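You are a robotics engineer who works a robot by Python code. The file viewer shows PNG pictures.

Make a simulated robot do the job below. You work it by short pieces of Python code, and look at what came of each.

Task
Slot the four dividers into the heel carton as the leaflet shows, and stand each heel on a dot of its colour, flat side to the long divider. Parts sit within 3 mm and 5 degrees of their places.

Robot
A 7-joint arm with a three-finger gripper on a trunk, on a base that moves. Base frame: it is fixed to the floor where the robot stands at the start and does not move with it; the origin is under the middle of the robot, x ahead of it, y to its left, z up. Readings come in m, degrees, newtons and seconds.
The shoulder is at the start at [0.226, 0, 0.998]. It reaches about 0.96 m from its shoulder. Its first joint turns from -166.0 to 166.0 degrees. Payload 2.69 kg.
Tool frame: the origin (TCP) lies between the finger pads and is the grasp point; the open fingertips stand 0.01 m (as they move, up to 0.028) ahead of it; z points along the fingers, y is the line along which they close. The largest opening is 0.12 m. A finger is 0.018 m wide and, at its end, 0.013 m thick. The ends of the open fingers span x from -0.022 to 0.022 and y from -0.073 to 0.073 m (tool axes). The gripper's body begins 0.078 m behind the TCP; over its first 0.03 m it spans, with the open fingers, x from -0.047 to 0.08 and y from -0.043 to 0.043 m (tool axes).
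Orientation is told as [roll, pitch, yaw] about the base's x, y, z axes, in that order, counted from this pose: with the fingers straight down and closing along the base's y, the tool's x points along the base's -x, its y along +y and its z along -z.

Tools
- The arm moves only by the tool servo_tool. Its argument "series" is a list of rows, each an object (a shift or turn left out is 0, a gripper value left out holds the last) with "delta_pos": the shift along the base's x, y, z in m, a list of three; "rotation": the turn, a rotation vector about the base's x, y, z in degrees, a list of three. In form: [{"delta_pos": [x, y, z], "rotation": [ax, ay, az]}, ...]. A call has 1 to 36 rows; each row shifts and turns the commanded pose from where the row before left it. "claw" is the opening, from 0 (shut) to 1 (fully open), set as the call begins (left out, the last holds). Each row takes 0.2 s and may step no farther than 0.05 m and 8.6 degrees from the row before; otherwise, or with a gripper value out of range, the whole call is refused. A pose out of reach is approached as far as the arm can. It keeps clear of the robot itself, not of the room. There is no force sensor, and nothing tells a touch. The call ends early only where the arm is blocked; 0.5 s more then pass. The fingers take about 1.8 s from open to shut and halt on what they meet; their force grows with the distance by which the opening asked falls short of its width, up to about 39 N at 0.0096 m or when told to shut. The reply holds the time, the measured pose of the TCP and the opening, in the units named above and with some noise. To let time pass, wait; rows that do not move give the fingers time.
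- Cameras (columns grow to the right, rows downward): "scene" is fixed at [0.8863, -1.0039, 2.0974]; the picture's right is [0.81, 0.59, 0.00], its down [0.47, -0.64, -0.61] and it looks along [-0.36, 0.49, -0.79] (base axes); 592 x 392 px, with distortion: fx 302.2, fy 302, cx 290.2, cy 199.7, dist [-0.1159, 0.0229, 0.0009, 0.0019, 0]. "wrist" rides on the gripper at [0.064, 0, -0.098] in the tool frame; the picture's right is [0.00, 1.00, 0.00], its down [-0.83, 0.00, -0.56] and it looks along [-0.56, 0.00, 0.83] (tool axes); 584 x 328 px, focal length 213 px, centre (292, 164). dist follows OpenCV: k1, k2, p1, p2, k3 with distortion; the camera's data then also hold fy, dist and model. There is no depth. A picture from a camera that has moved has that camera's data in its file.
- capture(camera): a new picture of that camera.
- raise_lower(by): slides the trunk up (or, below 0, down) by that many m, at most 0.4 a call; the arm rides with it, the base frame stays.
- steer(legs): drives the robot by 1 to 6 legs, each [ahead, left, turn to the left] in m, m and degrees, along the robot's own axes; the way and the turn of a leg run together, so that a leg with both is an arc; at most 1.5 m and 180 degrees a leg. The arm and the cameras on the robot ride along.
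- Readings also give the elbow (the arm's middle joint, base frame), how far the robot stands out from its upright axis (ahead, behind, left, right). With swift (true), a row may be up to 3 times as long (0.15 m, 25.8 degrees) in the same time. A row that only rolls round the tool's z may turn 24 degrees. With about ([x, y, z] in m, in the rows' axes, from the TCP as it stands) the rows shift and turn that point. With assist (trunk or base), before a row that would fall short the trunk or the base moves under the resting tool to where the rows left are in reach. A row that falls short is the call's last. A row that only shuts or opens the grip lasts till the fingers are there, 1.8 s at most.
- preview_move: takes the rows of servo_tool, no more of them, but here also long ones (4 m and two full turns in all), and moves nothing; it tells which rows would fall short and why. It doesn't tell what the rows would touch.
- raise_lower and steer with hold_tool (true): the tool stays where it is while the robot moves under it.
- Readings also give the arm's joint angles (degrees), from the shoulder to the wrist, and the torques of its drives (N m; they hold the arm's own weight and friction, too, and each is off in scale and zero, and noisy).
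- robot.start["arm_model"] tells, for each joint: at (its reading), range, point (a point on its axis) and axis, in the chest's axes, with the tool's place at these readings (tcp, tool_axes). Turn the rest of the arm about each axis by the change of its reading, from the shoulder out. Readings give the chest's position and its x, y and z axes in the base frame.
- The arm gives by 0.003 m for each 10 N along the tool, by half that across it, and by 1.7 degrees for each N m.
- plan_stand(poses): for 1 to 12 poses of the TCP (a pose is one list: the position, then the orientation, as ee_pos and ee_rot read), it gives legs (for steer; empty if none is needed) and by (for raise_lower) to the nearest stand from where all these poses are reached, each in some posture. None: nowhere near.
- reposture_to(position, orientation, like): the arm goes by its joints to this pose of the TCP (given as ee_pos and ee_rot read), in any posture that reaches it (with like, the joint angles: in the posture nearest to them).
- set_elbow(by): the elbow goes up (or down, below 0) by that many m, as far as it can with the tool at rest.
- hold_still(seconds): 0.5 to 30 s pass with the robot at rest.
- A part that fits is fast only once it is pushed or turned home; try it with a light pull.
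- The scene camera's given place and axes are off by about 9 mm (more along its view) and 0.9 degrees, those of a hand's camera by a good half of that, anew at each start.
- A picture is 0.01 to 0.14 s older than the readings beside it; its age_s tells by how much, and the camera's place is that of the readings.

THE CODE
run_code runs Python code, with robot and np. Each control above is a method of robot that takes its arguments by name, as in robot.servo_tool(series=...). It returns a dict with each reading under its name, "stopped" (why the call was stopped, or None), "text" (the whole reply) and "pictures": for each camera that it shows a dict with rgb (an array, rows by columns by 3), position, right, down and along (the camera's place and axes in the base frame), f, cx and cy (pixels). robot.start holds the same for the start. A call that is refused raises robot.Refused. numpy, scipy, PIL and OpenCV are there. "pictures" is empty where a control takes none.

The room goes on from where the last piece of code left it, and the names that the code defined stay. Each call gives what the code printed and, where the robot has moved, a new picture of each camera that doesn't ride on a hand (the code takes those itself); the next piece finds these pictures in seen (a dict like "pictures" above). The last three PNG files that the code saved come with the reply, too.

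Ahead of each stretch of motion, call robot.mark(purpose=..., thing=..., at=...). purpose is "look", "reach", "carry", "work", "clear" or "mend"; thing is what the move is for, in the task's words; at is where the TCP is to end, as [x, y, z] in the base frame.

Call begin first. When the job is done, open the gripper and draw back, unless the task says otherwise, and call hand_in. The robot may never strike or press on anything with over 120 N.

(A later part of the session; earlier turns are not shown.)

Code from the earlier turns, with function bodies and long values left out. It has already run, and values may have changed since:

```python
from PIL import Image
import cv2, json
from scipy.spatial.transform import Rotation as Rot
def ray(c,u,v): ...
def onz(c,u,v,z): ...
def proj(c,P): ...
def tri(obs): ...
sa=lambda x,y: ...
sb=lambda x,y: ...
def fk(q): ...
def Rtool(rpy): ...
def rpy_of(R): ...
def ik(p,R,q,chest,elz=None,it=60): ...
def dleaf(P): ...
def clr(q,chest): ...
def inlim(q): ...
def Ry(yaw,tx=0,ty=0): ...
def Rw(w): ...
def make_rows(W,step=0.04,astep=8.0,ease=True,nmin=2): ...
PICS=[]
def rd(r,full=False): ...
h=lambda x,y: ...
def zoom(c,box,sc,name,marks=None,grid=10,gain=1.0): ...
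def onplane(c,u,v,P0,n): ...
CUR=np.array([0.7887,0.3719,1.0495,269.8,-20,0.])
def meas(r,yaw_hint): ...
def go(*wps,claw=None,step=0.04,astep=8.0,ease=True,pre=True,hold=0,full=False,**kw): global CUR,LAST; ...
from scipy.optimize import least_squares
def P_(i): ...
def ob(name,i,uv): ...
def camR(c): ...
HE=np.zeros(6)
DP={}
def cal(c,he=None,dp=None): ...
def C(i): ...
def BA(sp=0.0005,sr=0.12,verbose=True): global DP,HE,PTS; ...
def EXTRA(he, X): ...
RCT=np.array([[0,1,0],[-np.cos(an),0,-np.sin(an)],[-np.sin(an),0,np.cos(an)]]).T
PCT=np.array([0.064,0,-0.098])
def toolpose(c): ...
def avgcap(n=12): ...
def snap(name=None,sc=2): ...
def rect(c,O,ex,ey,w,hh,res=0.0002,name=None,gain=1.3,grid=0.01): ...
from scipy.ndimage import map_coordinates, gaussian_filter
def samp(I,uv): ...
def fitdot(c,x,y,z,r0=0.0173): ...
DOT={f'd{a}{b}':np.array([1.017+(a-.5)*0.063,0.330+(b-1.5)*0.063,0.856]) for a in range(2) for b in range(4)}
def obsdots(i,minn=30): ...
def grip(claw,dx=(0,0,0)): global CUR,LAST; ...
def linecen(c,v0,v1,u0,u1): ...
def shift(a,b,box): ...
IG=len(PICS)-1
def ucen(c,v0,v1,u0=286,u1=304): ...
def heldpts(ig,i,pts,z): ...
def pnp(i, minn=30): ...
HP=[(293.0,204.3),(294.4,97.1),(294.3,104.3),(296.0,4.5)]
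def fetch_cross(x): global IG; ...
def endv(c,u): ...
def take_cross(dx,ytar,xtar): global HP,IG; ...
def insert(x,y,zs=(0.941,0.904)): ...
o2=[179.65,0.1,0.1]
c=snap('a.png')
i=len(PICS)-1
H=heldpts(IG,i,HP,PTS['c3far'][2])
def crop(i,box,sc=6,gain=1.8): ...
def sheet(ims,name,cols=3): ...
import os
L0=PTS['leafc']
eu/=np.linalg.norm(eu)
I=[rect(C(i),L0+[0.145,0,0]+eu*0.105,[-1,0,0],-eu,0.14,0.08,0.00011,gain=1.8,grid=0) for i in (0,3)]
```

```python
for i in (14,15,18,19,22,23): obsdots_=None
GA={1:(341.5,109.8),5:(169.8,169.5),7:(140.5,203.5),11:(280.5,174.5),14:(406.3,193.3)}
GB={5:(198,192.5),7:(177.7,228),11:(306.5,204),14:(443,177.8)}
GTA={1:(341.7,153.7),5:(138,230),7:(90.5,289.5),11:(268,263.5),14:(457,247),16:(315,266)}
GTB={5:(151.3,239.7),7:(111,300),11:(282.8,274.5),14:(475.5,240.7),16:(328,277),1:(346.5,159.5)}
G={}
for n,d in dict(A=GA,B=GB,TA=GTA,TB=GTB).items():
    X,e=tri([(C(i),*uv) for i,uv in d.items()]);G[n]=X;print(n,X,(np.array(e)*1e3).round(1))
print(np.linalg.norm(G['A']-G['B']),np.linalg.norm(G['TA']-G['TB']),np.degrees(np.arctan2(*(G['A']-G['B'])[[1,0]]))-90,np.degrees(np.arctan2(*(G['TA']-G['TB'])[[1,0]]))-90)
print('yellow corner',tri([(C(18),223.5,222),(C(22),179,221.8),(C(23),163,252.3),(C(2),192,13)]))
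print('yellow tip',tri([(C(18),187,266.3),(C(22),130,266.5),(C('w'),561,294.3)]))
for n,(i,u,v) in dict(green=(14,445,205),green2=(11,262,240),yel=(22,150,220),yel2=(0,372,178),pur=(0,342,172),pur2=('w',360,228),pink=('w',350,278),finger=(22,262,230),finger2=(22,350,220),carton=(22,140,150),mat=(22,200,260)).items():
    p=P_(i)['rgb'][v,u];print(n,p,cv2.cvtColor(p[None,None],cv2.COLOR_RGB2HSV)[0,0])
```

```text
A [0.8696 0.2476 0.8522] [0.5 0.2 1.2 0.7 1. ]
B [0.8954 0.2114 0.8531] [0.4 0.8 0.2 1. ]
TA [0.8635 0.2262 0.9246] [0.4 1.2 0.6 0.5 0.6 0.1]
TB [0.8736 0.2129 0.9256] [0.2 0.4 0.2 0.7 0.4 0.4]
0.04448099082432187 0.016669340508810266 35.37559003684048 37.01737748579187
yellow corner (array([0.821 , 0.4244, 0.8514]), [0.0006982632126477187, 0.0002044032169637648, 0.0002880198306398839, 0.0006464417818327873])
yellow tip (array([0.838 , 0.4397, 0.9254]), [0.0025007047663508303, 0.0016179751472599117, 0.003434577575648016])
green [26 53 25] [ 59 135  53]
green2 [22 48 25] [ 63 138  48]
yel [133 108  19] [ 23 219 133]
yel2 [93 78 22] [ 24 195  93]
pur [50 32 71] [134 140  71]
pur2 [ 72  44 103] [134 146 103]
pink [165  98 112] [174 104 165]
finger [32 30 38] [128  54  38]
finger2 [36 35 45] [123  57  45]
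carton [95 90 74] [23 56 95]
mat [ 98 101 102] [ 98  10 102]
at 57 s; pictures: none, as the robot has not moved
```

```python
from scipy.spatial import ConvexHull
HUE={'green':(60,16,85),'yellow':(24,6,165),'pink':(173,9,60),'purple':(135,9,105)}
def cmask(c,col):
    hsv=cv2.cvtColor(cv2.GaussianBlur(c['rgb'],(0,0),0.6),cv2.COLOR_RGB2HSV).astype(int);h0,dh,s0=HUE[col]
    d=np.abs((hsv[...,0]-h0+90)%180-90)
    return ((d<=dh)&(hsv[...,1]>=s0)&(hsv[...,2]>=14)).astype(np.uint8)
def contour(c,col,seed,roi=None):
    m=cv2.morphologyEx(cmask(c,col),cv2.MORPH_CLOSE,np.ones((3,3),np.uint8))
    if roi is not None: m=m*roi
    n,lab,st,_=cv2.connectedComponentsWithStats(m)
    keep=[k for k in range(1,n) if st[k,4]>25 and (seed[lab==k]).mean()>0.35]
    m=np.isin(lab,keep).astype(np.uint8)
    cs,_=cv2.findContours(m,cv2.RETR_EXTERNAL,cv2.CHAIN_APPROX_NONE)
    if not cs:return np.zeros((0,2)),np.zeros((0,2))
    p=np.vstack([k[:,0] for k in cs]).astype(float)
    g=gaussian_filter(m.astype(float),1.5);gy,gx=np.gradient(g)
    nr=-np.c_[gx[p[:,1].astype(int),p[:,0].astype(int)],gy[p[:,1].astype(int),p[:,0].astype(int)]];nr/=np.linalg.norm(nr,axis=1)[:,None]+1e-9
    s_=np.arange(-2,3.01,0.25);I=gaussian_filter(c['rgb'].astype(float),(0.5,0.5,0))
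    S=samp(I,p[:,None]+s_[None,:,None]*nr[:,None])
    d=np.linalg.norm(S[:,4:]-S[:,:-4],axis=2);sm=s_[2:-2];w=np.clip(d-0.7*d.max(1,keepdims=True),0,None)
    q=p+((w*sm).sum(1)/(w.sum(1)+1e-9))[:,None]*nr
    ok=(q[:,0]>2)&(q[:,0]<581)&(q[:,1]>2)&(q[:,1]<325)
    return q[ok],nr[ok]
ZK=np.array([0,0.003,0.012,0.024,0.038,0.053,0.068,0.0727])
SH=dict(w=np.array([22.5,22.5,18.5,14.5,11,9.3,8.5,8.5])*1e-3,f=np.array([24,24,19,14,10.5,8.5,7.5,7.5])*1e-3,b=np.array([-24,-24,-21,-17,-13.5,-11.5,-11,-11])*1e-3,k=1.0,z=ZK.copy())
def rings(sh):
    th=np.linspace(np.pi/2,3*np.pi/2,15);out=[]
    for w,f,b,z in zip(sh['w'],sh['f'],sh['b'],sh['z']):
        a=w*sh['k'];out.append(np.c_[np.r_[f,b+a+a*np.cos(th),f],np.r_[w,w*np.sin(th),-w],np.full(17,z)])
    return np.array(out)
def hpose(x,y,z,yaw,tx=0,ty=0): return np.array([x,y,z]),Rot.from_rotvec(np.radians([tx,ty,0])).as_matrix()@Rot.from_euler('z',yaw,degrees=True).as_matrix()
def hulls(c,pose,sh=None):
    Rg=rings(sh or SH);t,R=pose;uv=proj(c,Rg.reshape(-1,3)@R.T+t).reshape(len(Rg),17,2)
    return [ConvexHull(np.vstack([uv[k],uv[k+1]])) for k in range(len(Rg)-1)]
def sdist(hs,q):
    D=np.array([(q@k.equations[:,:2].T+k.equations[:,2]).max(1) for k in hs])
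    return np.maximum(D[:-1].min(0),-D[-1])
def silmask(hs,dil=0,cap=False):
    m=np.zeros((328,584),np.uint8)
    for k in (hs if cap else hs[:-1]): cv2.fillConvexPoly(m,np.round(np.clip(k.points[k.vertices],-2000,2000)).astype(np.int32),1)
    return cv2.dilate(m,np.ones((2*dil+1,2*dil+1),np.uint8)) if dil else m
def outline(c,pose):
    Rg=rings(SH);t,R=pose;uv=proj(c,Rg.reshape(-1,3)@R.T+t).reshape(len(Rg),17,2)
    return [np.vstack([uv[k],uv[k][:1]]) for k in (0,-1)]+[uv[:,0],uv[:,-1]]
def showfit(i,pose,q=None,sc=5,gain=1.6,c=None,half=55):
    c=c or C(i);ol=outline(c,pose);m=np.vstack(ol);cx,cy=((m.min(0)+m.max(0))/2).astype(int)
    zoom(c,(cx-half,cy-half,cx+half,cy+half),sc,'/tmp/t.png',marks=ol,gain=gain);I=np.array(Image.open('/tmp/t.png'))
    if q is not None:
        e=sdist(hulls(c,pose),q)
        for (u,v),d in zip(q,e): cv2.circle(I,(int((u-cx+half+.5)*sc),int((v-cy+half+.5)*sc)),1,(255,255,255) if abs(d)<1 else (255,0,0),-1)
    return I
ZM=0.8525
nA=np.array([np.cos(np.radians(36)),np.sin(np.radians(36))]);gc=(G['A']+G['B'])[:2]/2-0.024*nA
g0=[gc[0],gc[1],36.];y0=[0.822,0.456,228.]
VIEW=[(0,i,'green') for i in (1,5,6,7,13,14,15,16)]+[(1,i,'yellow') for i in (18,22,23,19,2)]
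CT={}
for j,i,col in VIEW:
    p=(g0,y0)[j];hs=hulls(C(i),hpose(p[0],p[1],ZM,p[2]));CT[j,i]=contour(C(i),col,silmask(hs,6),silmask(hs,14))[0]
def unpack(x):
    sh=dict(w=np.r_[x[6],x[6:12],x[11]]*1e-3,f=np.r_[x[12],x[12:18],x[17]]*1e-3,b=np.r_[-x[12],-x[12],x[18:23],x[22]]*1e-3,k=x[23],z=ZK.copy())
    sh['z'][1]=x[24]*1e-3;sh['z'][6]=x[25]*1e-3
    return [hpose(x[0]*1e-3,x[1]*1e-3,ZM+x[26]*1e-3,x[2]),hpose(x[3]*1e-3,x[4]*1e-3,ZM+x[26]*1e-3,x[5])],sh
x0=np.r_[g0[0]*1e3,g0[1]*1e3,g0[2],y0[0]*1e3,y0[1]*1e3,y0[2],SH['w'][1:7]*1e3,SH['f'][1:7]*1e3,SH['b'][2:7]*1e3,1,3,68,0]
CC={i:C(i) for j,i,col in VIEW}
def res(x):
    ps,sh=unpack(x)
    return np.r_[np.concatenate([sdist(hulls(CC[i],ps[j],sh),CT[j,i]) for j,i,col in VIEW]),(x[6:23]-x0[6:23])/4,(x[23]-1)/0.1,(x[24]-3)/1,(x[25]-68)/2,x[26]/1]
x=x0
for fs in (3,1,0.5):
    x=least_squares(res,x,loss='cauchy',f_scale=fs,diff_step=None,x_scale=1.0,max_nfev=25).x
ps,SH=unpack(x);print(x.round(2));print({k:np.round(np.array(v)*1e3,1) for k,v in SH.items()})
sheet([showfit(i,ps[j],CT[j,i],4) for j,i,col in VIEW if i not in(6,)],'a.png',4)
```

```text
[863.97 216.44  34.41 837.3  451.82 198.14  22.11  16.29  15.71  12.07   9.73   8.57  23.21  21.72  15.08   9.93   6.88   6.16 -20.94 -17.03 -13.87
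 -12.06 -11.28   0.84   6.6   68.22  -0.61]
{'w': array([22.1, 22.1, 16.3, 15.7, 12.1,  9.7,  8.6,  8.6]), 'f': array([23.2, 23.2, 21.7, 15.1,  9.9,  6.9,  6.2,  6.2]), 'b': array([-23.2, -23.2, -20.9, -17. , -13.9, -12.1, -11.3, -11.3]), 'k': np.float64(840.8), 'z': array([ 0. ,  6.6, 12. , 24. , 38. , 53. , 68.2, 72.7])}
at 57 s; pictures: t.png, a.png
```

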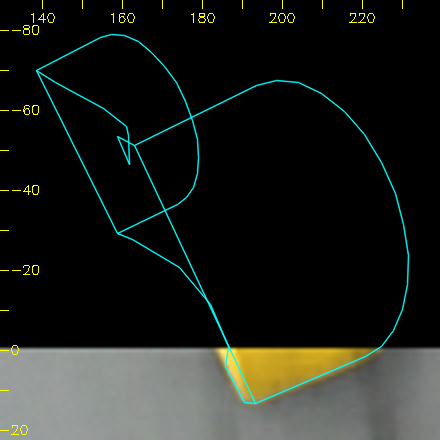

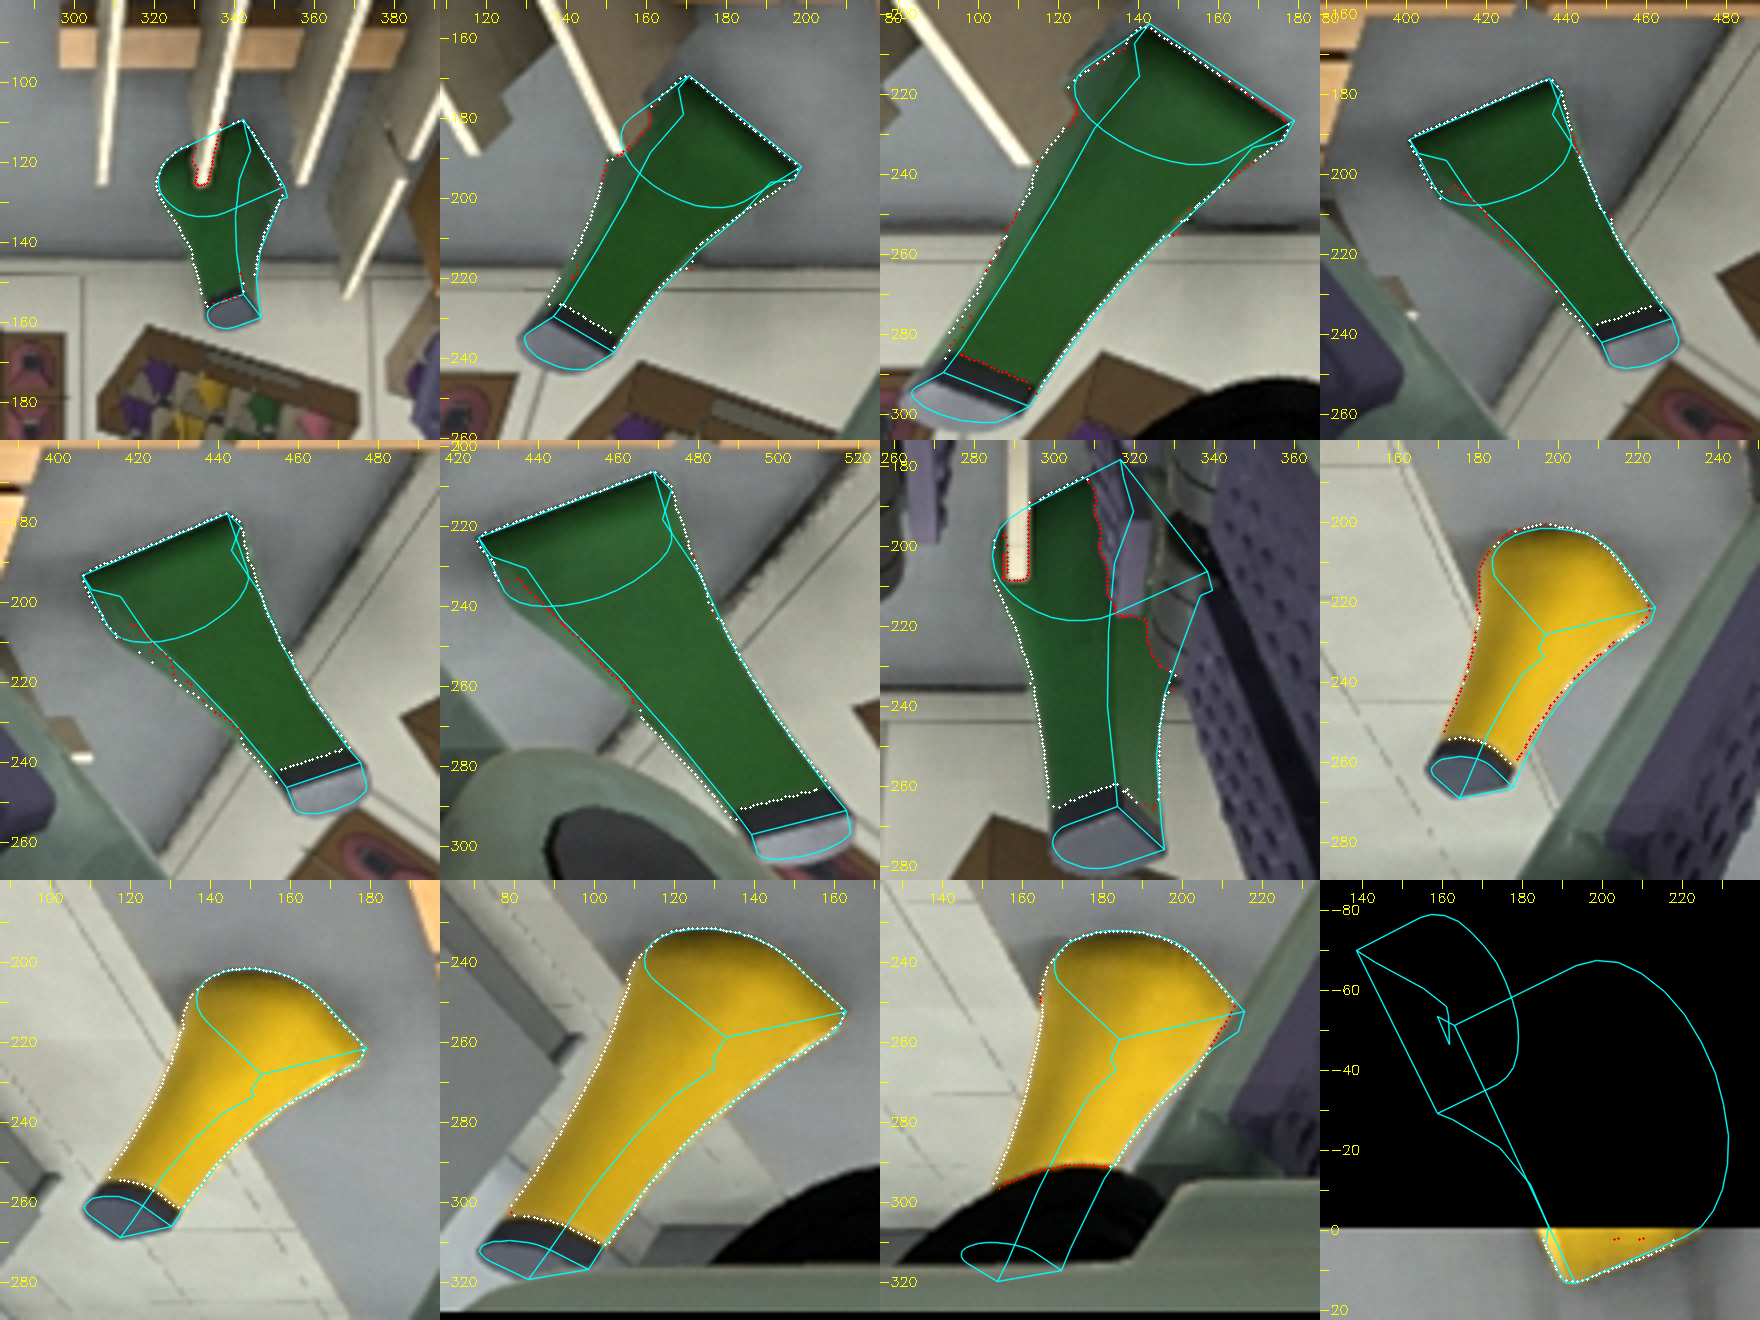

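```python
ZK=np.array([0,0.005,0.014,0.025,0.038,0.053,0.068,0.0733])
def unpack(x):
    g=np.r_[1,1,x[6:10],0,0];w0,w1,f0,f1,b1=x[10:15]
    sh=dict(w=(w1+(w0-w1)*g)*1e-3,f=(f1+(f0-f1)*g)*1e-3,b=(b1+(-f0-b1)*g)*1e-3,k=x[15],z=ZK.copy())
    sh['z'][1]=x[16]*1e-3;sh['z'][6]=x[17]*1e-3;sh['z'][7]=0.9252-(ZM+x[18]*1e-3)
    return [hpose(x[0]*1e-3,x[1]*1e-3,ZM+x[18]*1e-3,x[2]),hpose(x[3]*1e-3,x[4]*1e-3,ZM+x[18]*1e-3,x[5])],sh
x0=np.r_[x[:6],0.72,0.45,0.22,0.07,22.3,8.6,23.5,6.3,-11.3,0.95,4,68.5,-0.5,0,0,np.zeros(2*len(VIEW))]
def res(x):
    ps,sh=unpack(x);o=x[21:].reshape(-1,2)
    return np.r_[np.concatenate([sdist(hulls(CC[i],ps[j],sh),CT[j,i]+o[n])-x[19+j] for n,(j,i,col) in enumerate(VIEW)]),(x[15]-1)/0.05,(x[16]-4)/1,x[18]/1,x[19:21]/0.1,o.ravel()/0.15]
x=x0
for fs in (1,0.5):
    x=least_squares(res,x,loss='cauchy',f_scale=fs,max_nfev=25).x
ps,SH=unpack(x);print(x.round(2));print({k:np.round(np.array(v)*1e3,1) for k,v in SH.items()})
sheet([showfit(i,ps[j],CT[j,i],4) for j,i,col in VIEW if i not in(6,)],'a.png',4)
```

```text
[864.14 216.78  33.49 837.57 451.23 196.23   0.76   0.48   0.23   0.06  22.13   8.8   23.39   5.85 -11.5    0.94   5.06  68.11  -0.2   -0.04   0.
   0.31   0.05   0.66  -0.04  -0.    -0.08   1.01  -0.59   0.1    0.37  -0.06   0.31   0.02   0.41  -0.03   0.     1.41   0.74   0.22  -0.01  -0.02
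   0.26   0.48   0.01   0.01  -0.01]
{'w': array([22.1, 22.1, 18.9, 15.1, 11.9,  9.6,  8.8,  8.8]), 'f': array([23.4, 23.4, 19.1, 14.2, 10. ,  6.9,  5.9,  5.9]), 'b': array([-23.4, -23.4, -20.5, -17.2, -14.3, -12.2, -11.5, -11.5]), 'k': np.float64(935.3), 'z': array([ 0. ,  5.1, 14. , 25. , 38. , 53. , 68.1, 72.9])}
at 57 s; pictures: t.png, a.png
```

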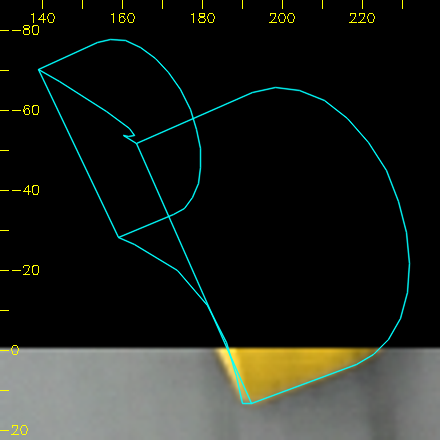

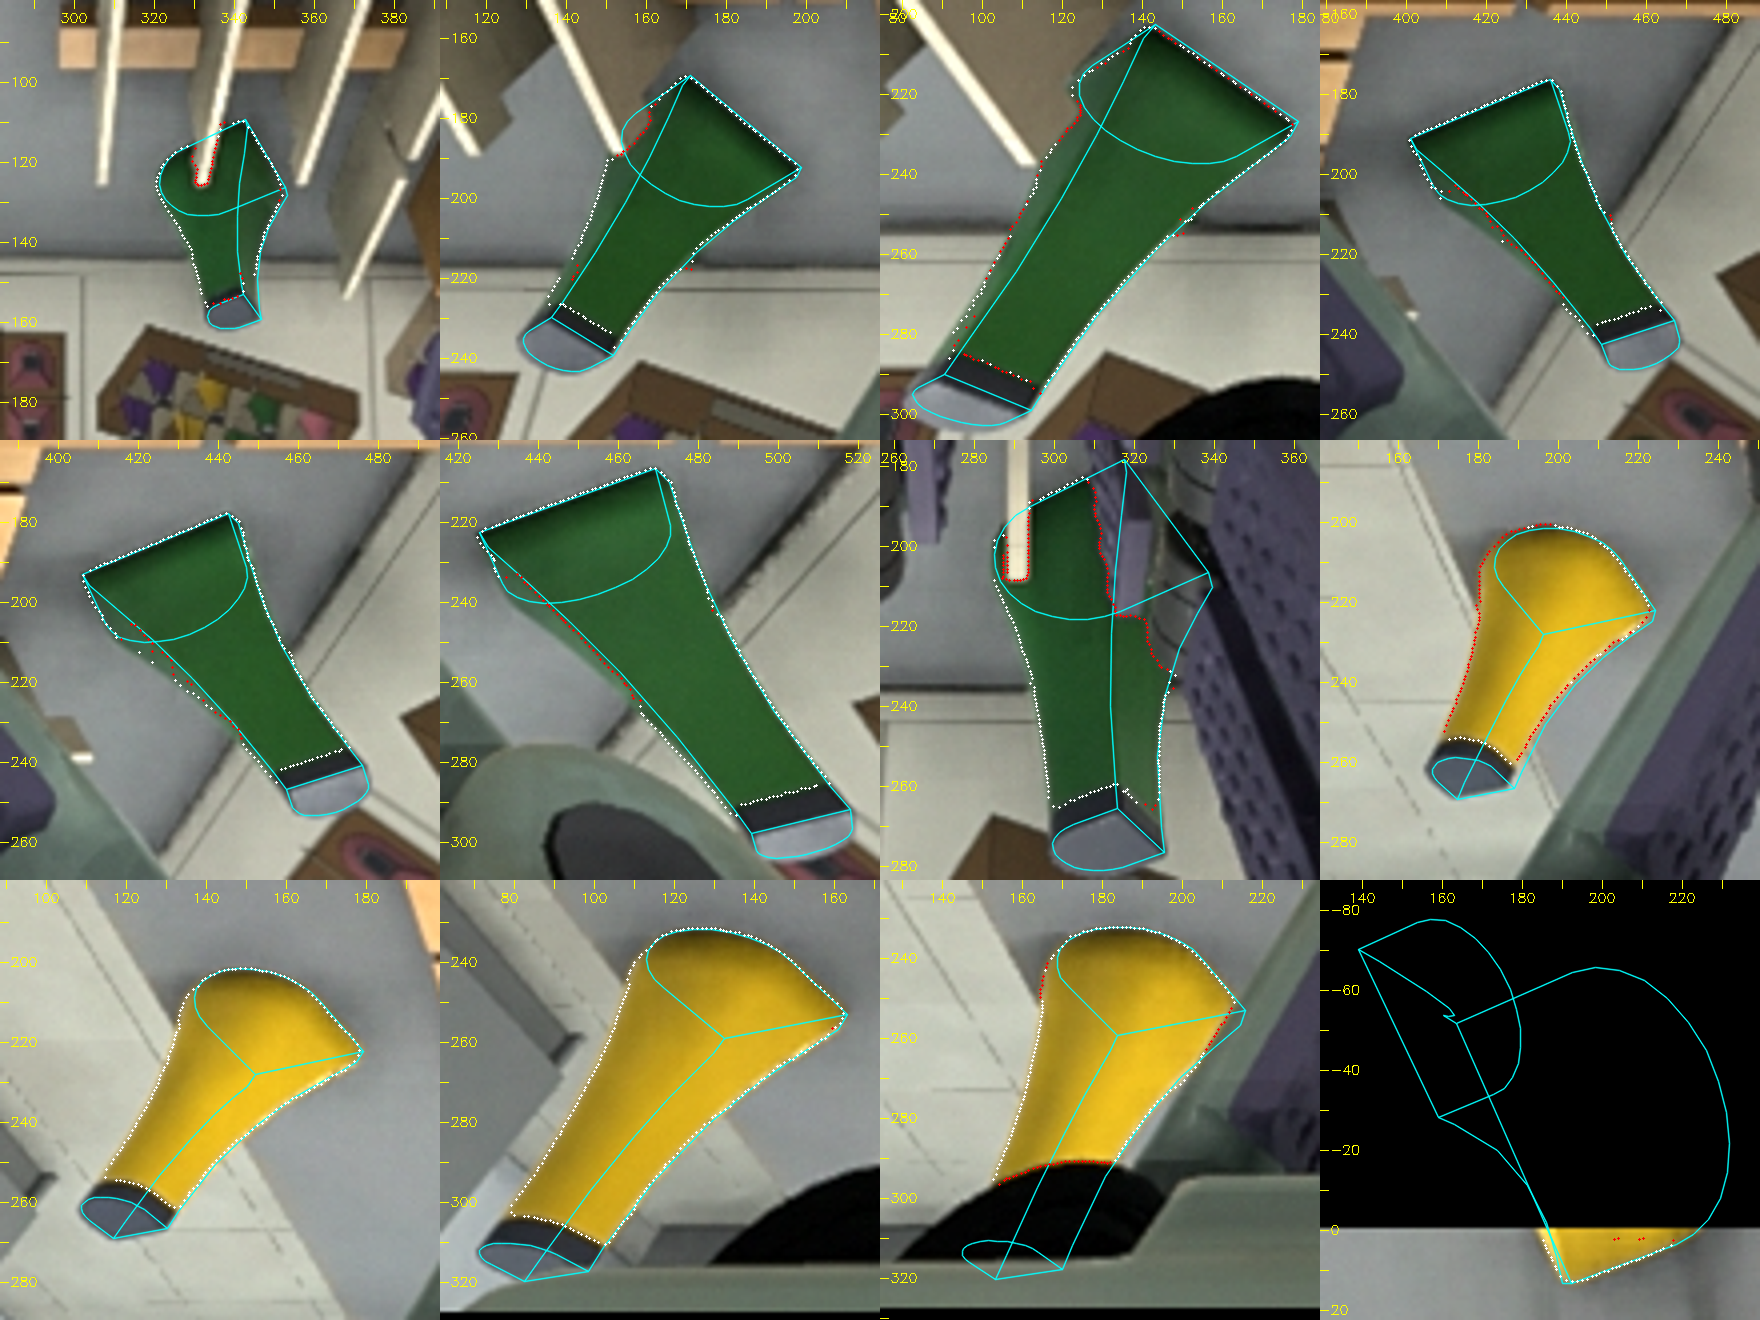

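```python
ZG=0.931
def tipxy(p,d=-0.0025): return np.array(p[:2])+d*np.array([np.cos(np.radians(p[2])),np.sin(np.radians(p[2]))])
def fitheel(views,col,p0,z=None,free_tilt=False,show='b.png',seed_dil=6,multi=None,prior=(0.01,20)):
    z=ZM if z is None else z;p=np.r_[p0[0]*1e3,p0[1]*1e3,p0[2]];cs={i:C(i) for i in views}
    for rep in range(2):
        ct={}
        for i in views:
            hs=hulls(cs[i],hpose(p[0]*1e-3,p[1]*1e-3,z,p[2]));q,nr=contour(cs[i],col,silmask(hs,seed_dil),silmask(hs,12 if rep==0 else 5));ct[i]=q[notfinger(i,q,nr)]
        f=lambda p:np.r_[np.concatenate([sdist(hulls(cs[i],hpose(p[0]*1e-3,p[1]*1e-3,z,p[2])),ct[i]) for i in views]),(p[:2]*1e-3-p0[:2])/prior[0],(p[2]-p0[2])/prior[1]*0.1]
        best=None
        for dy in ((multi or [0]) if rep==0 else [0]):
            pp=p+[0,0,dy]
            for fs in (3,1,0.5): s_=least_squares(f,pp,loss='cauchy',f_scale=fs,max_nfev=20);pp=s_.x
            if best is None or s_.cost<best.cost:best=s_
        p=best.x
    e=best.fun[:-3];P=np.r_[p[:2]*1e-3,p[2]]
    print('heel',col,P,'pts',len(e),'inl',(np.abs(e)<1).sum())
    if show: sheet([showfit(i,hpose(P[0],P[1],z,P[2]),ct[i],5,half=60) for i in views],show,min(3,len(views)))
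    return P
def notfinger(i,q,nr):
    if len(q)==0:return np.zeros(0,bool)
    m=fingermask(P_(i).get('gw',0.12));o=np.clip(np.round(q+1.0*nr).astype(int),0,[583,327])
    return m[o[:,1],o[:,0]]==0
def fingermask(gw):
    # rough tool-frame boxes of the distal finger links
    m=np.zeros((328,584),np.uint8);c=cal(dict(position=PCT,right=RCT[:,0],down=RCT[:,1],along=RCT[:,2],f=213.4,cx=292.,cy=164.))
    tip=0.0235 if gw<0.06 else (0.02 if gw<0.1 else 0.011)
    for xs,sg in [((-0.009,0.009),-1),((0.004,0.022),1),((-0.022,-0.004),1)]:
        for ys,zs in [((gw/2,gw/2+0.0135),(tip-0.046,tip)),((gw/2+0.002,gw/2+0.026),(tip-0.07,tip-0.044))]:
            P=np.array([[x,sg*y,z] for x in xs for y in ys for z in zs]);uv=proj(c,P)
            cv2.fillConvexPoly(m,cv2.convexHull(np.round(uv).astype(np.int32)),1)
    m[294:,130:450]=1
    return cv2.dilate(m,np.ones((3,3),np.uint8))
gp=np.array([0.8641,0.2168,34.3]);t=tipxy(gp);psi=gp[2]+90
robot.mark(purpose='clear',thing='cross divider',at=[CUR[0],CUR[1],0.95])
grip(0.2,(0,0,0.003))
robot.mark(purpose='reach',thing='green heel',at=[t[0],t[1],ZG])
p=CUR.copy()
r=go([p[0],p[1],0.94,*o2],[p[0]-0.02,p[1]-0.008,0.975,170],[t[0]+0.015,t[1]+0.006,0.982,psi+5],[t[0],t[1],0.96,psi],[t[0],t[1],ZG,psi],step=0.028,claw=0.34)
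c=snap('a.png');i=len(PICS)-1
P=fitheel([i],'green',gp)
print('tip rel tool',PICS[i]['Rt'].T@(np.r_[tipxy(P),0.907]-PICS[i]['r']['ee_pos']))
I=c['rgb'].copy();I[fingermask(c['gw'])>0,0]=160;Image.fromarray(I).resize((1168,656)).save('c.png')
```

```text
{'stopped': None, 't': 57.4, 'ee_pos': [0.989, 0.2665, 0.9069], 'ee_rot': [-0.3, 0.0, 179.7], 'gripper_width': 0.024, 'joint angles': [-58.8, 101.7, 79.9, 94.0, 77.6, 99.2, -37.1], 'elbow': [0.6881, 0.4555, 1.0802]}
{'stopped': None, 't': 60.0, 'ee_pos': [0.8613, 0.2154, 0.9307], 'ee_rot': [-0.1, 0.0, 124.4], 'gripper_width': 0.0405, 'joint angles': [-69.1, 103.7, 70.7, 119.4, 68.3, 99.4, 0.9], 'elbow': [0.6309, 0.4847, 1.0922]}
rows 11 err mm/deg [-0.7  0.  -0.3  0.1  0.1 -0.1]
pic 24 tcp [0.8618 0.2159 0.9307] [ -0.07   0.04 124.59]
heel green [ 0.8651  0.2158 34.1809] pts 182 inl 142
tip rel tool [ 0.0019 -0.0002  0.0237]
at 60 s; pictures: scene, t.png, b.png, c.png
```

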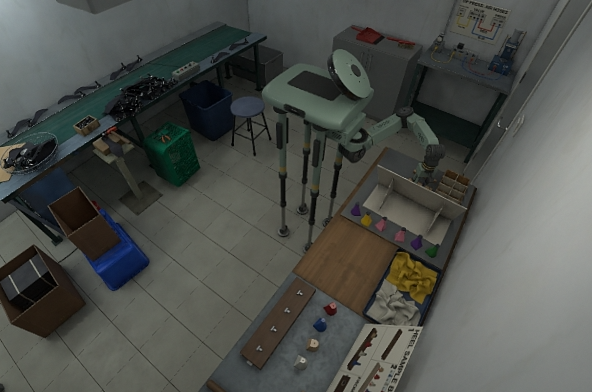

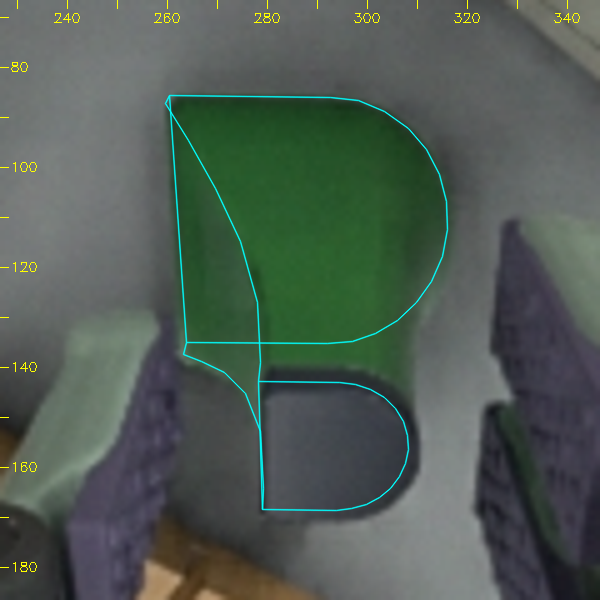

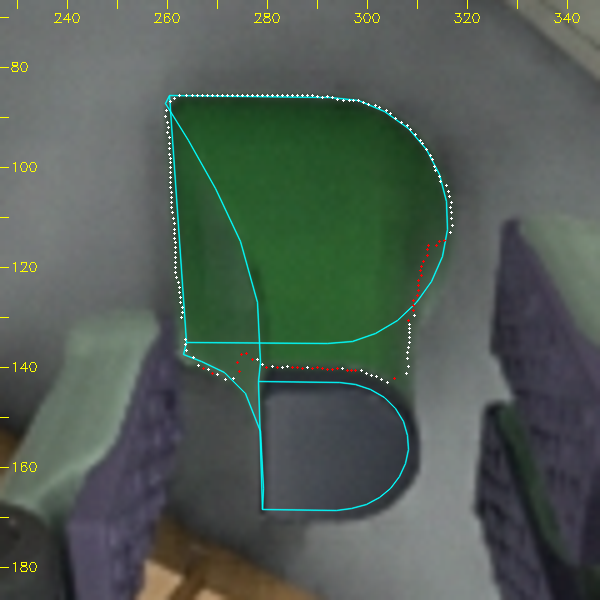

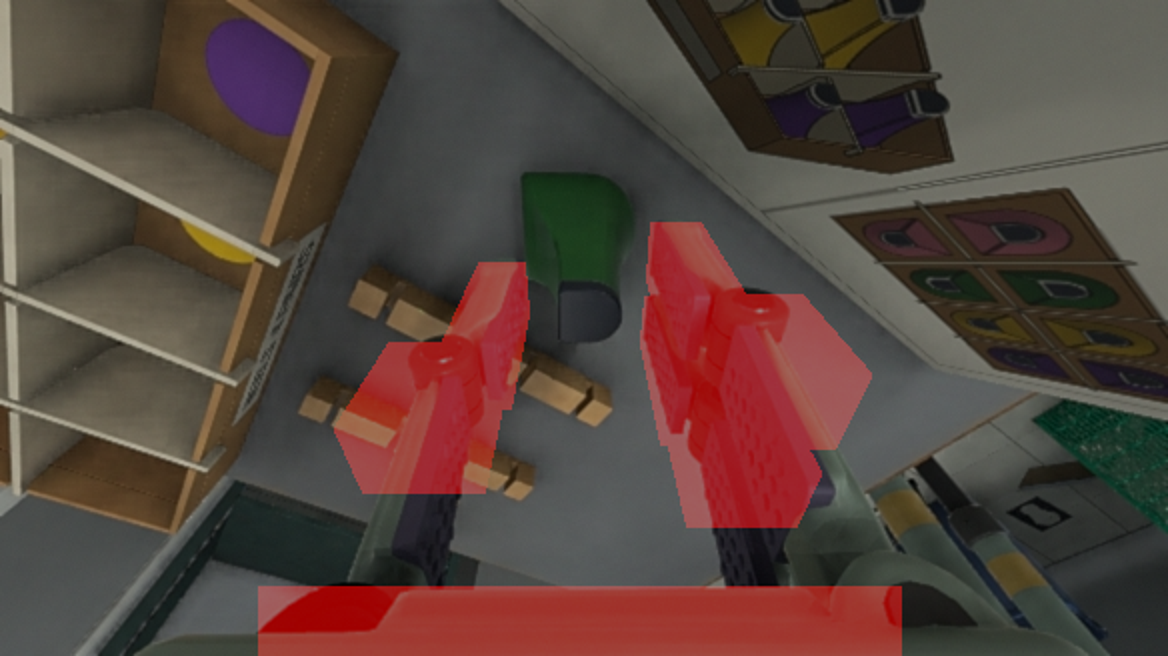

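```python
os.remove('t.png') if os.path.exists('t.png') else None
d=PICS[i]['Rt']@[0.0012,0.0003,0]
grip(0.0,(d[0],d[1],0));c=snap('a.png');i=len(PICS)-1
P=fitheel([i],'green',P)
print('tip rel tool',PICS[i]['Rt'].T@(np.r_[tipxy(P),0.907]-PICS[i]['r']['ee_pos']))
```

```text
{'stopped': None, 't': 60.8, 'ee_pos': [0.8615, 0.2156, 0.9313], 'ee_rot': [-0.1, 0.0, 124.4], 'gripper_width': 0.0206, 'joint angles': [-69.0, 103.8, 70.6, 119.3, 68.2, 99.4, 0.9], 'elbow': [0.6319, 0.4853, 1.0931]}
pic 25 tcp [0.8617 0.215  0.9316] [ -0.     0.07 124.61]
heel green [ 0.8643  0.2158 33.8084] pts 151 inl 108
tip rel tool [ 0.0007 -0.0001  0.0246]
at 61 s; pictures: scene, a.png, t.png, b.png
```

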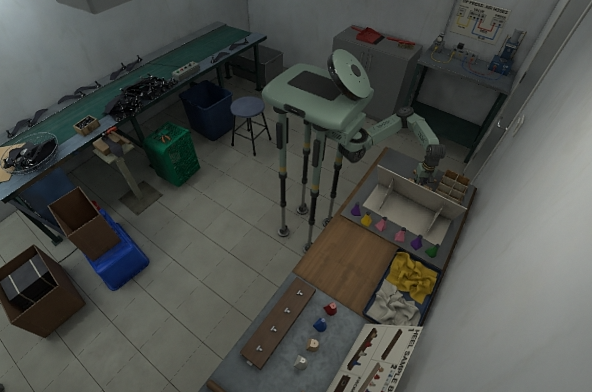

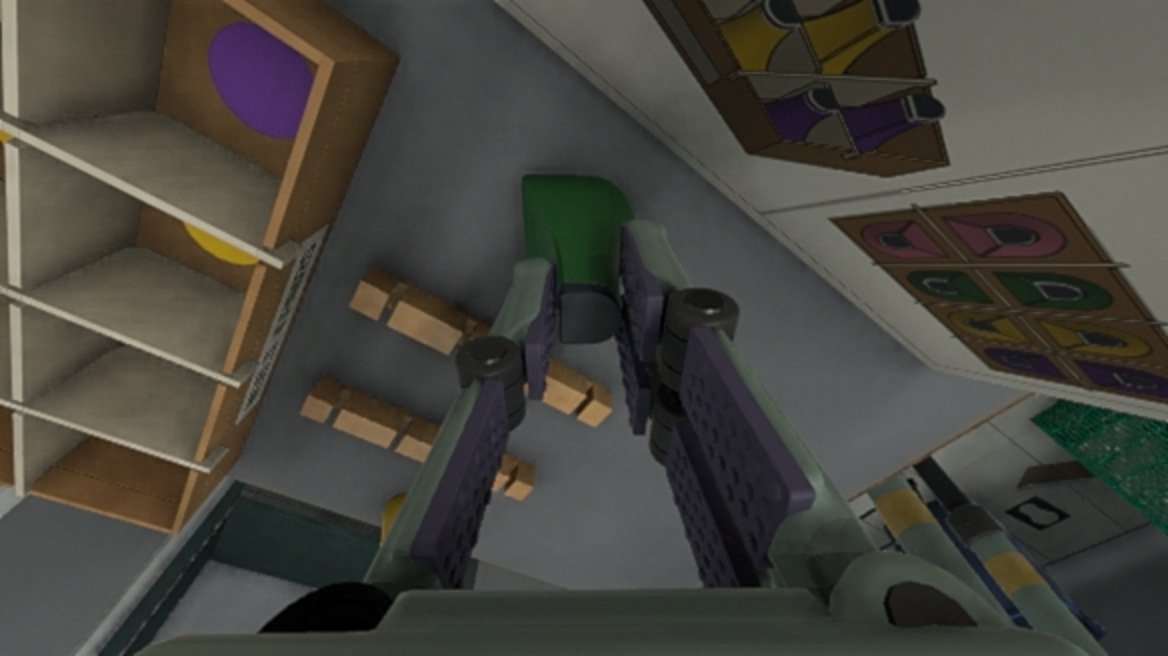

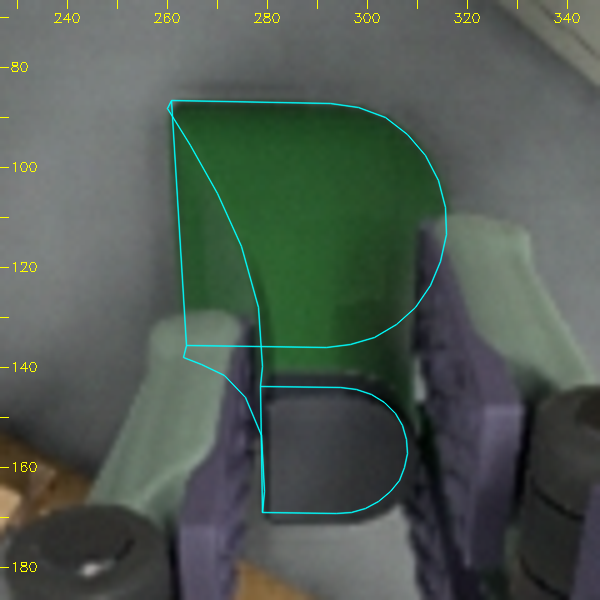

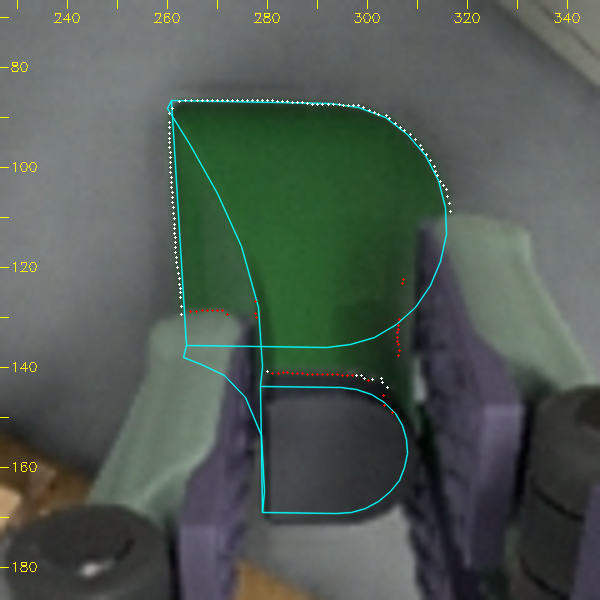

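```python
def showfit(i,pose,q=None,sc=5,gain=1.6,c=None,half=55):
    c=c or C(i);ol=outline(c,pose);m=np.vstack(ol);cx,cy=((m.min(0)+m.max(0))/2).astype(int)
    b=io.BytesIO();b.name='x.png';zoom(c,(cx-half,cy-half,cx+half,cy+half),sc,b,marks=ol,gain=gain);b.seek(0);I=np.array(Image.open(b))
    if q is not None and len(q):
        e=sdist(hulls(c,pose),q)
        for (u,v),d in zip(q,e): cv2.circle(I,(int((u-cx+half+.5)*sc),int((v-cy+half+.5)*sc)),1,(255,255,255) if abs(d)<1 else (255,0,0),-1)
    return I
import io
PTS['d00']=PTS['d01']+(PTS['d10']-PTS['d11'])
ZF=0.8565;CY=-0.36
def target(k):
    P=PTS[k];far=k[1]=='1'
    return np.array([P[0]+(0.0005 if far else -0.0005),P[1],(180 if far else 0)+CY])
def inhand(i,P,z=ZM):
    t,R=hpose(P[0],P[1],z,P[2]);c=P_(i);tt=c['r']['ee_pos'];Rt=c['Rt']
    if i in DP: tt=tt+DP[i][:3];Rt=Rot.from_rotvec(DP[i][3:]).as_matrix()@Rt
    return Rt.T@(t-tt),Rt.T@R
def place_pose(k,IH,yaw_hint):
    T=target(k);t,R=hpose(T[0],T[1],ZF,T[2]);Rt=R@IH[1].T;tt=t-Rt@IH[0]
    return meas({'ee_pos':tt,'ee_rot':rpy_of(Rt)},yaw_hint)
def heel_now(i,IH):
    c=P_(i);tt=c['r']['ee_pos'];Rt=c['Rt']
    if i in DP: tt=tt+DP[i][:3];Rt=Rot.from_rotvec(DP[i][3:]).as_matrix()@Rt
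    R=Rt@IH[1];return tt+Rt@IH[0],R,np.degrees(np.arctan2(R[1,0],R[0,0]))
IH=inhand(i,P);PP=place_pose('d02',IH,90);print(IH[0],PP)
robot.mark(purpose='carry',thing='green heel',at=PP[:3].tolist())
p=CUR.copy();up=lambda w,z:np.r_[w[:2],z,w[3:]]
r=go(up(p,0.965),[p[0]+0.015,p[1]+0.018,1.005,p[3]-4],[PP[0]-0.012,PP[1]-0.014,1.008,PP[3]+3],up(PP,PP[2]+0.05),step=0.03)
c=snap('a.png');i=len(PICS)-1
obsdots(i,20)
t,R,yw=heel_now(i,IH);print(t,yw,target('d02'))
Image.fromarray(showfit(i,(t,R),sc=6,half=70,gain=2)).save('b.png')
```

```text
[ 0.0007 -0.0026  0.0791] [ 0.9848  0.3628  0.9356 90.4375 -0.0695 -0.0031]
{'stopped': None, 't': 63.3, 'ee_pos': [0.9856, 0.3639, 0.9851], 'ee_rot': [-0.4, 0.1, 90.6], 'gripper_width': 0.0206, 'joint angles': [-64.0, 106.4, 74.9, 82.3, 75.1, 106.3, 66.7], 'elbow': [0.6555, 0.4679, 1.1103]}
rows 10 err mm/deg [ 0.8  1.1 -0.5  0.2 -0.  -0.4]
pic 26 tcp [0.986  0.3638 0.9857] [-0.34  0.16 90.76]
26 d01 [0.9879 0.2983] 0.0178 60
26 d11 [1.0521 0.2978] 0.0178 49
26 d12 [1.0528 0.3619] 0.0176 72
26 d13 [1.0535 0.426 ] 0.0178 31
[0.9892 0.363  0.9066] -0.04078693152451679 [ 0.9874  0.3621 -0.36  ]
at 63 s; pictures: scene, a.png, b.png
```

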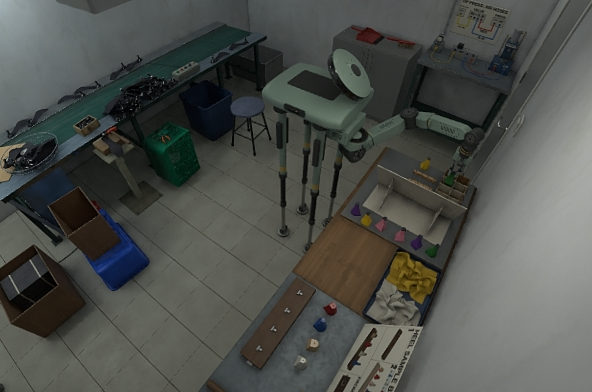

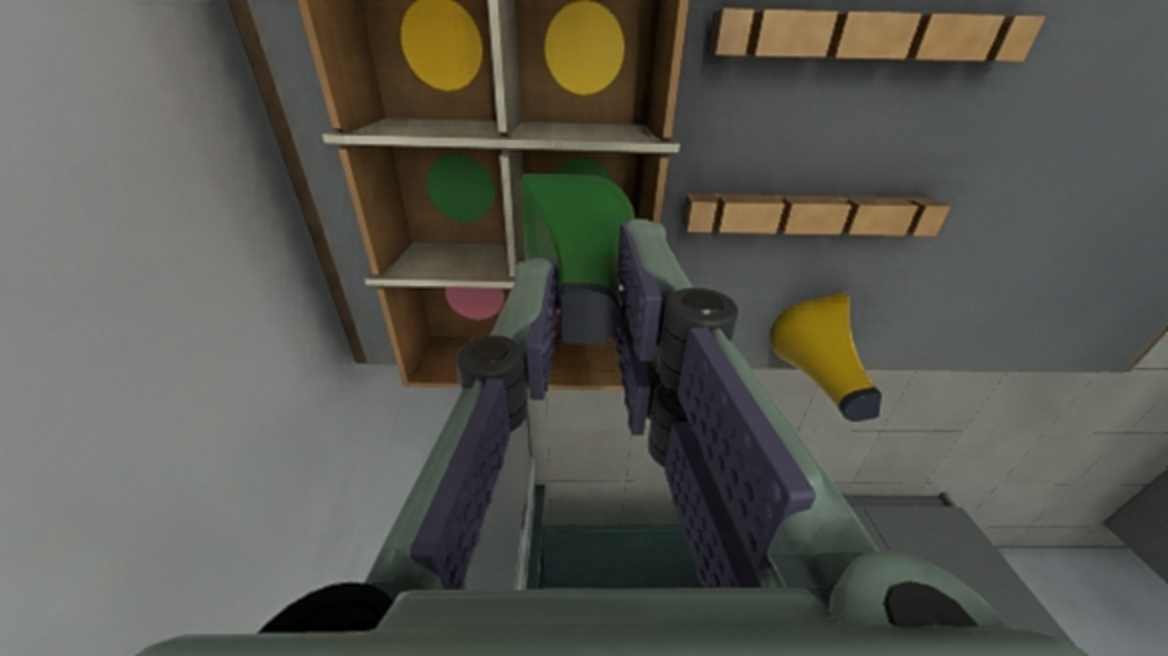

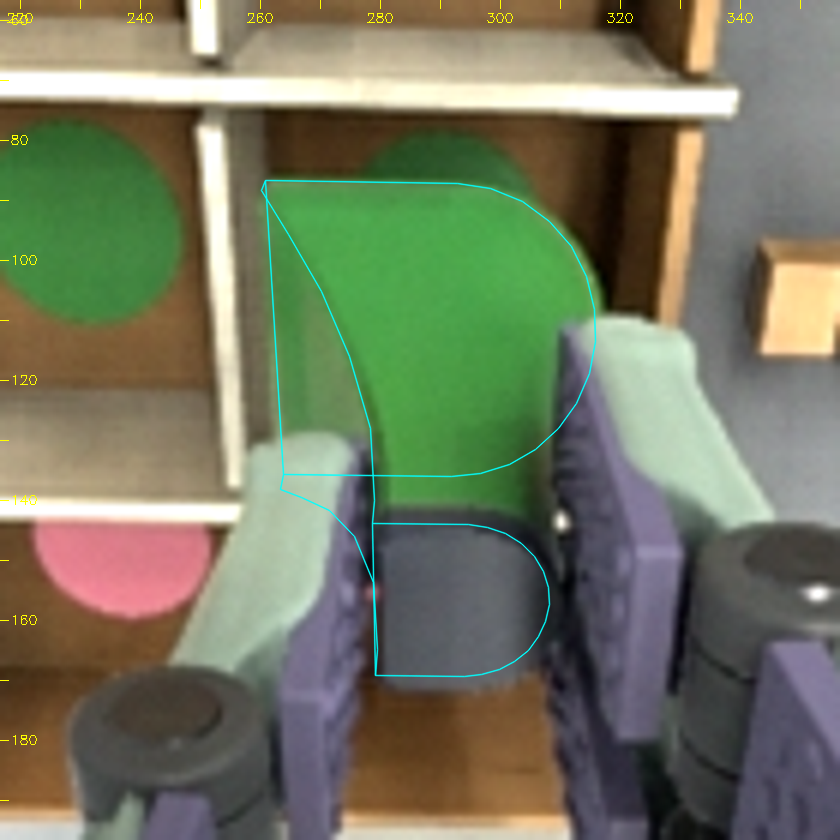

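```python
def pnp(i,minn=28):
    c0=cal(P_(i));obs=[]
    for k in DOT:
        if k in USED:continue
        f=fitdot(c0,*PTS[k])
        if f and f[2]>=minn and np.linalg.norm(f[0]-PTS[k][:2])<0.003: obs.append((PTS[k],proj(c0,np.r_[f[0],PTS[k][2]])[0]))
    if not obs: print('no dots');return
    def res(dp):
        c=cal(P_(i),HE,dp)
        return np.r_[np.concatenate([(proj(c,P)[0]-uv)/0.25 for P,uv in obs]),dp[:3]/0.0006,dp[3:]/np.radians(0.12)]
    s_=least_squares(res,np.zeros(6),x_scale=1e-3,loss='soft_l1',f_scale=2);DP[i]=s_.x
    print('pnp',i,len(obs),(s_.x[:3]*1e3).round(1),np.degrees(s_.x[3:]).round(2),'rms px',(0.25*np.sqrt(np.mean(s_.fun[:-6]**2))).round(2))
USED={'d02'}
def setdown(k,i,thing):
    pnp(i);t,R,yw=heel_now(i,IH);T=target(k)
    tc=t+(R[:,2]*0) ;d=T[:2]-t[:2];dy=(T[2]-yw+180)%360-180;dz=ZF-t[2]
    print('corr',d*1e3,dy,dz)
    w=CUR.copy();w[:2]+=d;w[3]+=dy
    robot.mark(purpose='carry',thing=thing,at=[w[0],w[1],w[2]+dz])
    go(up(w,w[2]+dz*0.45),up(w,w[2]+dz-0.0012),step=0.012)
    c=snap('a.png');j=len(PICS)-1;pnp(j);t,R,yw=heel_now(j,IH);print('heel at',t,round(yw,2),'err mm',((t[:2]-T[:2])*1e3).round(1),'tilt',np.degrees(R[:2,2]).round(2))
    Image.fromarray(showfit(j,(t,R),sc=6,half=70,gain=2)).save('b.png')
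setdown('d02',i,'green heel')
```

```text
pnp 26 4 [-0.5 -0.2 -0.4] [-0.02  0.06  0.08] rms px 0.12
corr [-1.1684 -0.674 ] -0.400536579382873 -0.049687326065771975
{'stopped': None, 't': 64.9, 'ee_pos': [0.9852, 0.363, 0.9369], 'ee_rot': [-0.2, 0.1, 90.2], 'gripper_width': 0.0206, 'joint angles': [-65.7, 102.5, 77.6, 87.3, 77.8, 102.4, 65.5], 'elbow': [0.6505, 0.4752, 1.0847]}
rows 6 err mm/deg [ 1.6  0.8  2.2  0.2 -0.  -0.2]
pic 27 tcp [0.9846 0.3627 0.937 ] [-0.19  0.12 90.28]
pnp 27 3 [-0.6 -0.6 -1.3] [-0.    0.07  0.  ] rms px 0.13
heel at [0.9868 0.3613 0.8566] -0.52 err mm [-0.6 -0.8] tilt [-0.11  0.05]
at 65 s; pictures: scene, a.png, b.png
```

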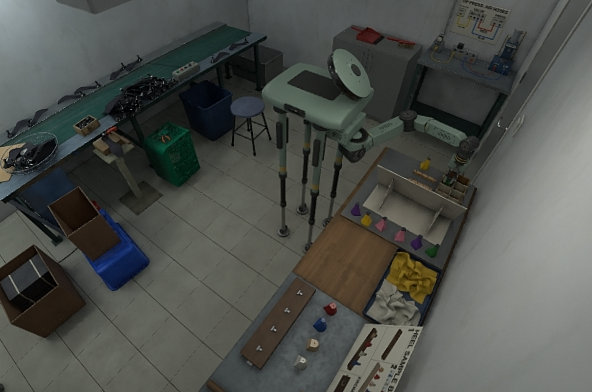

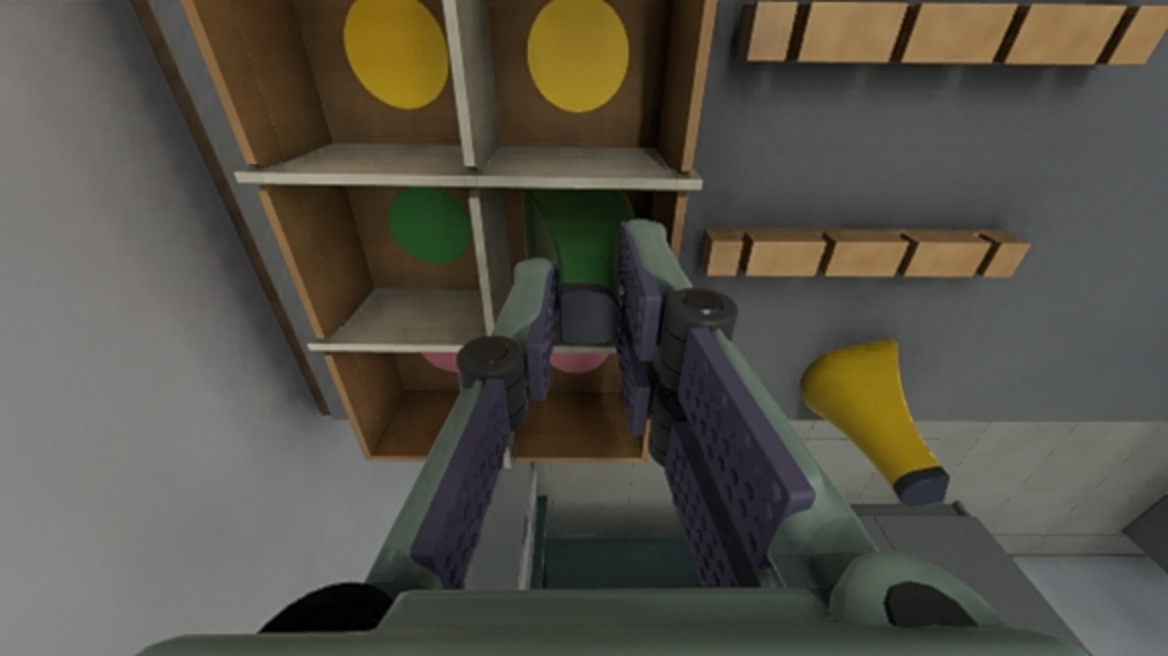

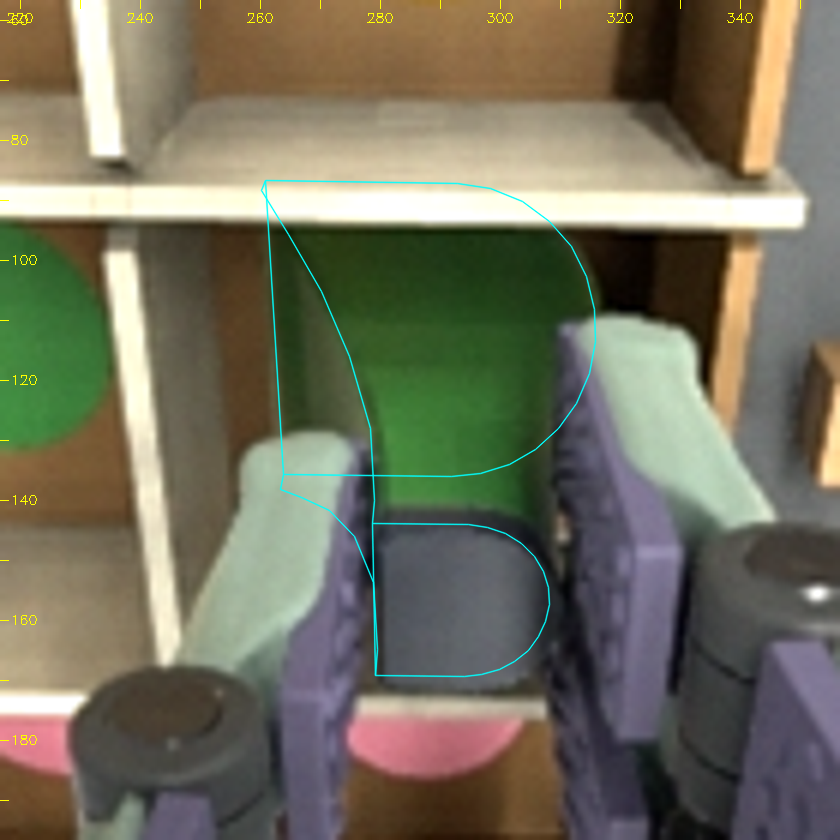

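```python
yp=fitheel([22,23,26,27],'yellow',[0.8376,0.4512,196.2])
for v in (26,27): fitheel([v],'yellow',yp,show=None)
```

```text
heel yellow [  0.838    0.4508 194.6025] pts 628 inl 622
heel yellow [  0.8378   0.4501 196.1788] pts 108 inl 107
heel yellow [  0.8376   0.4508 195.2574] pts 172 inl 172
at 65 s; pictures: b.png
```

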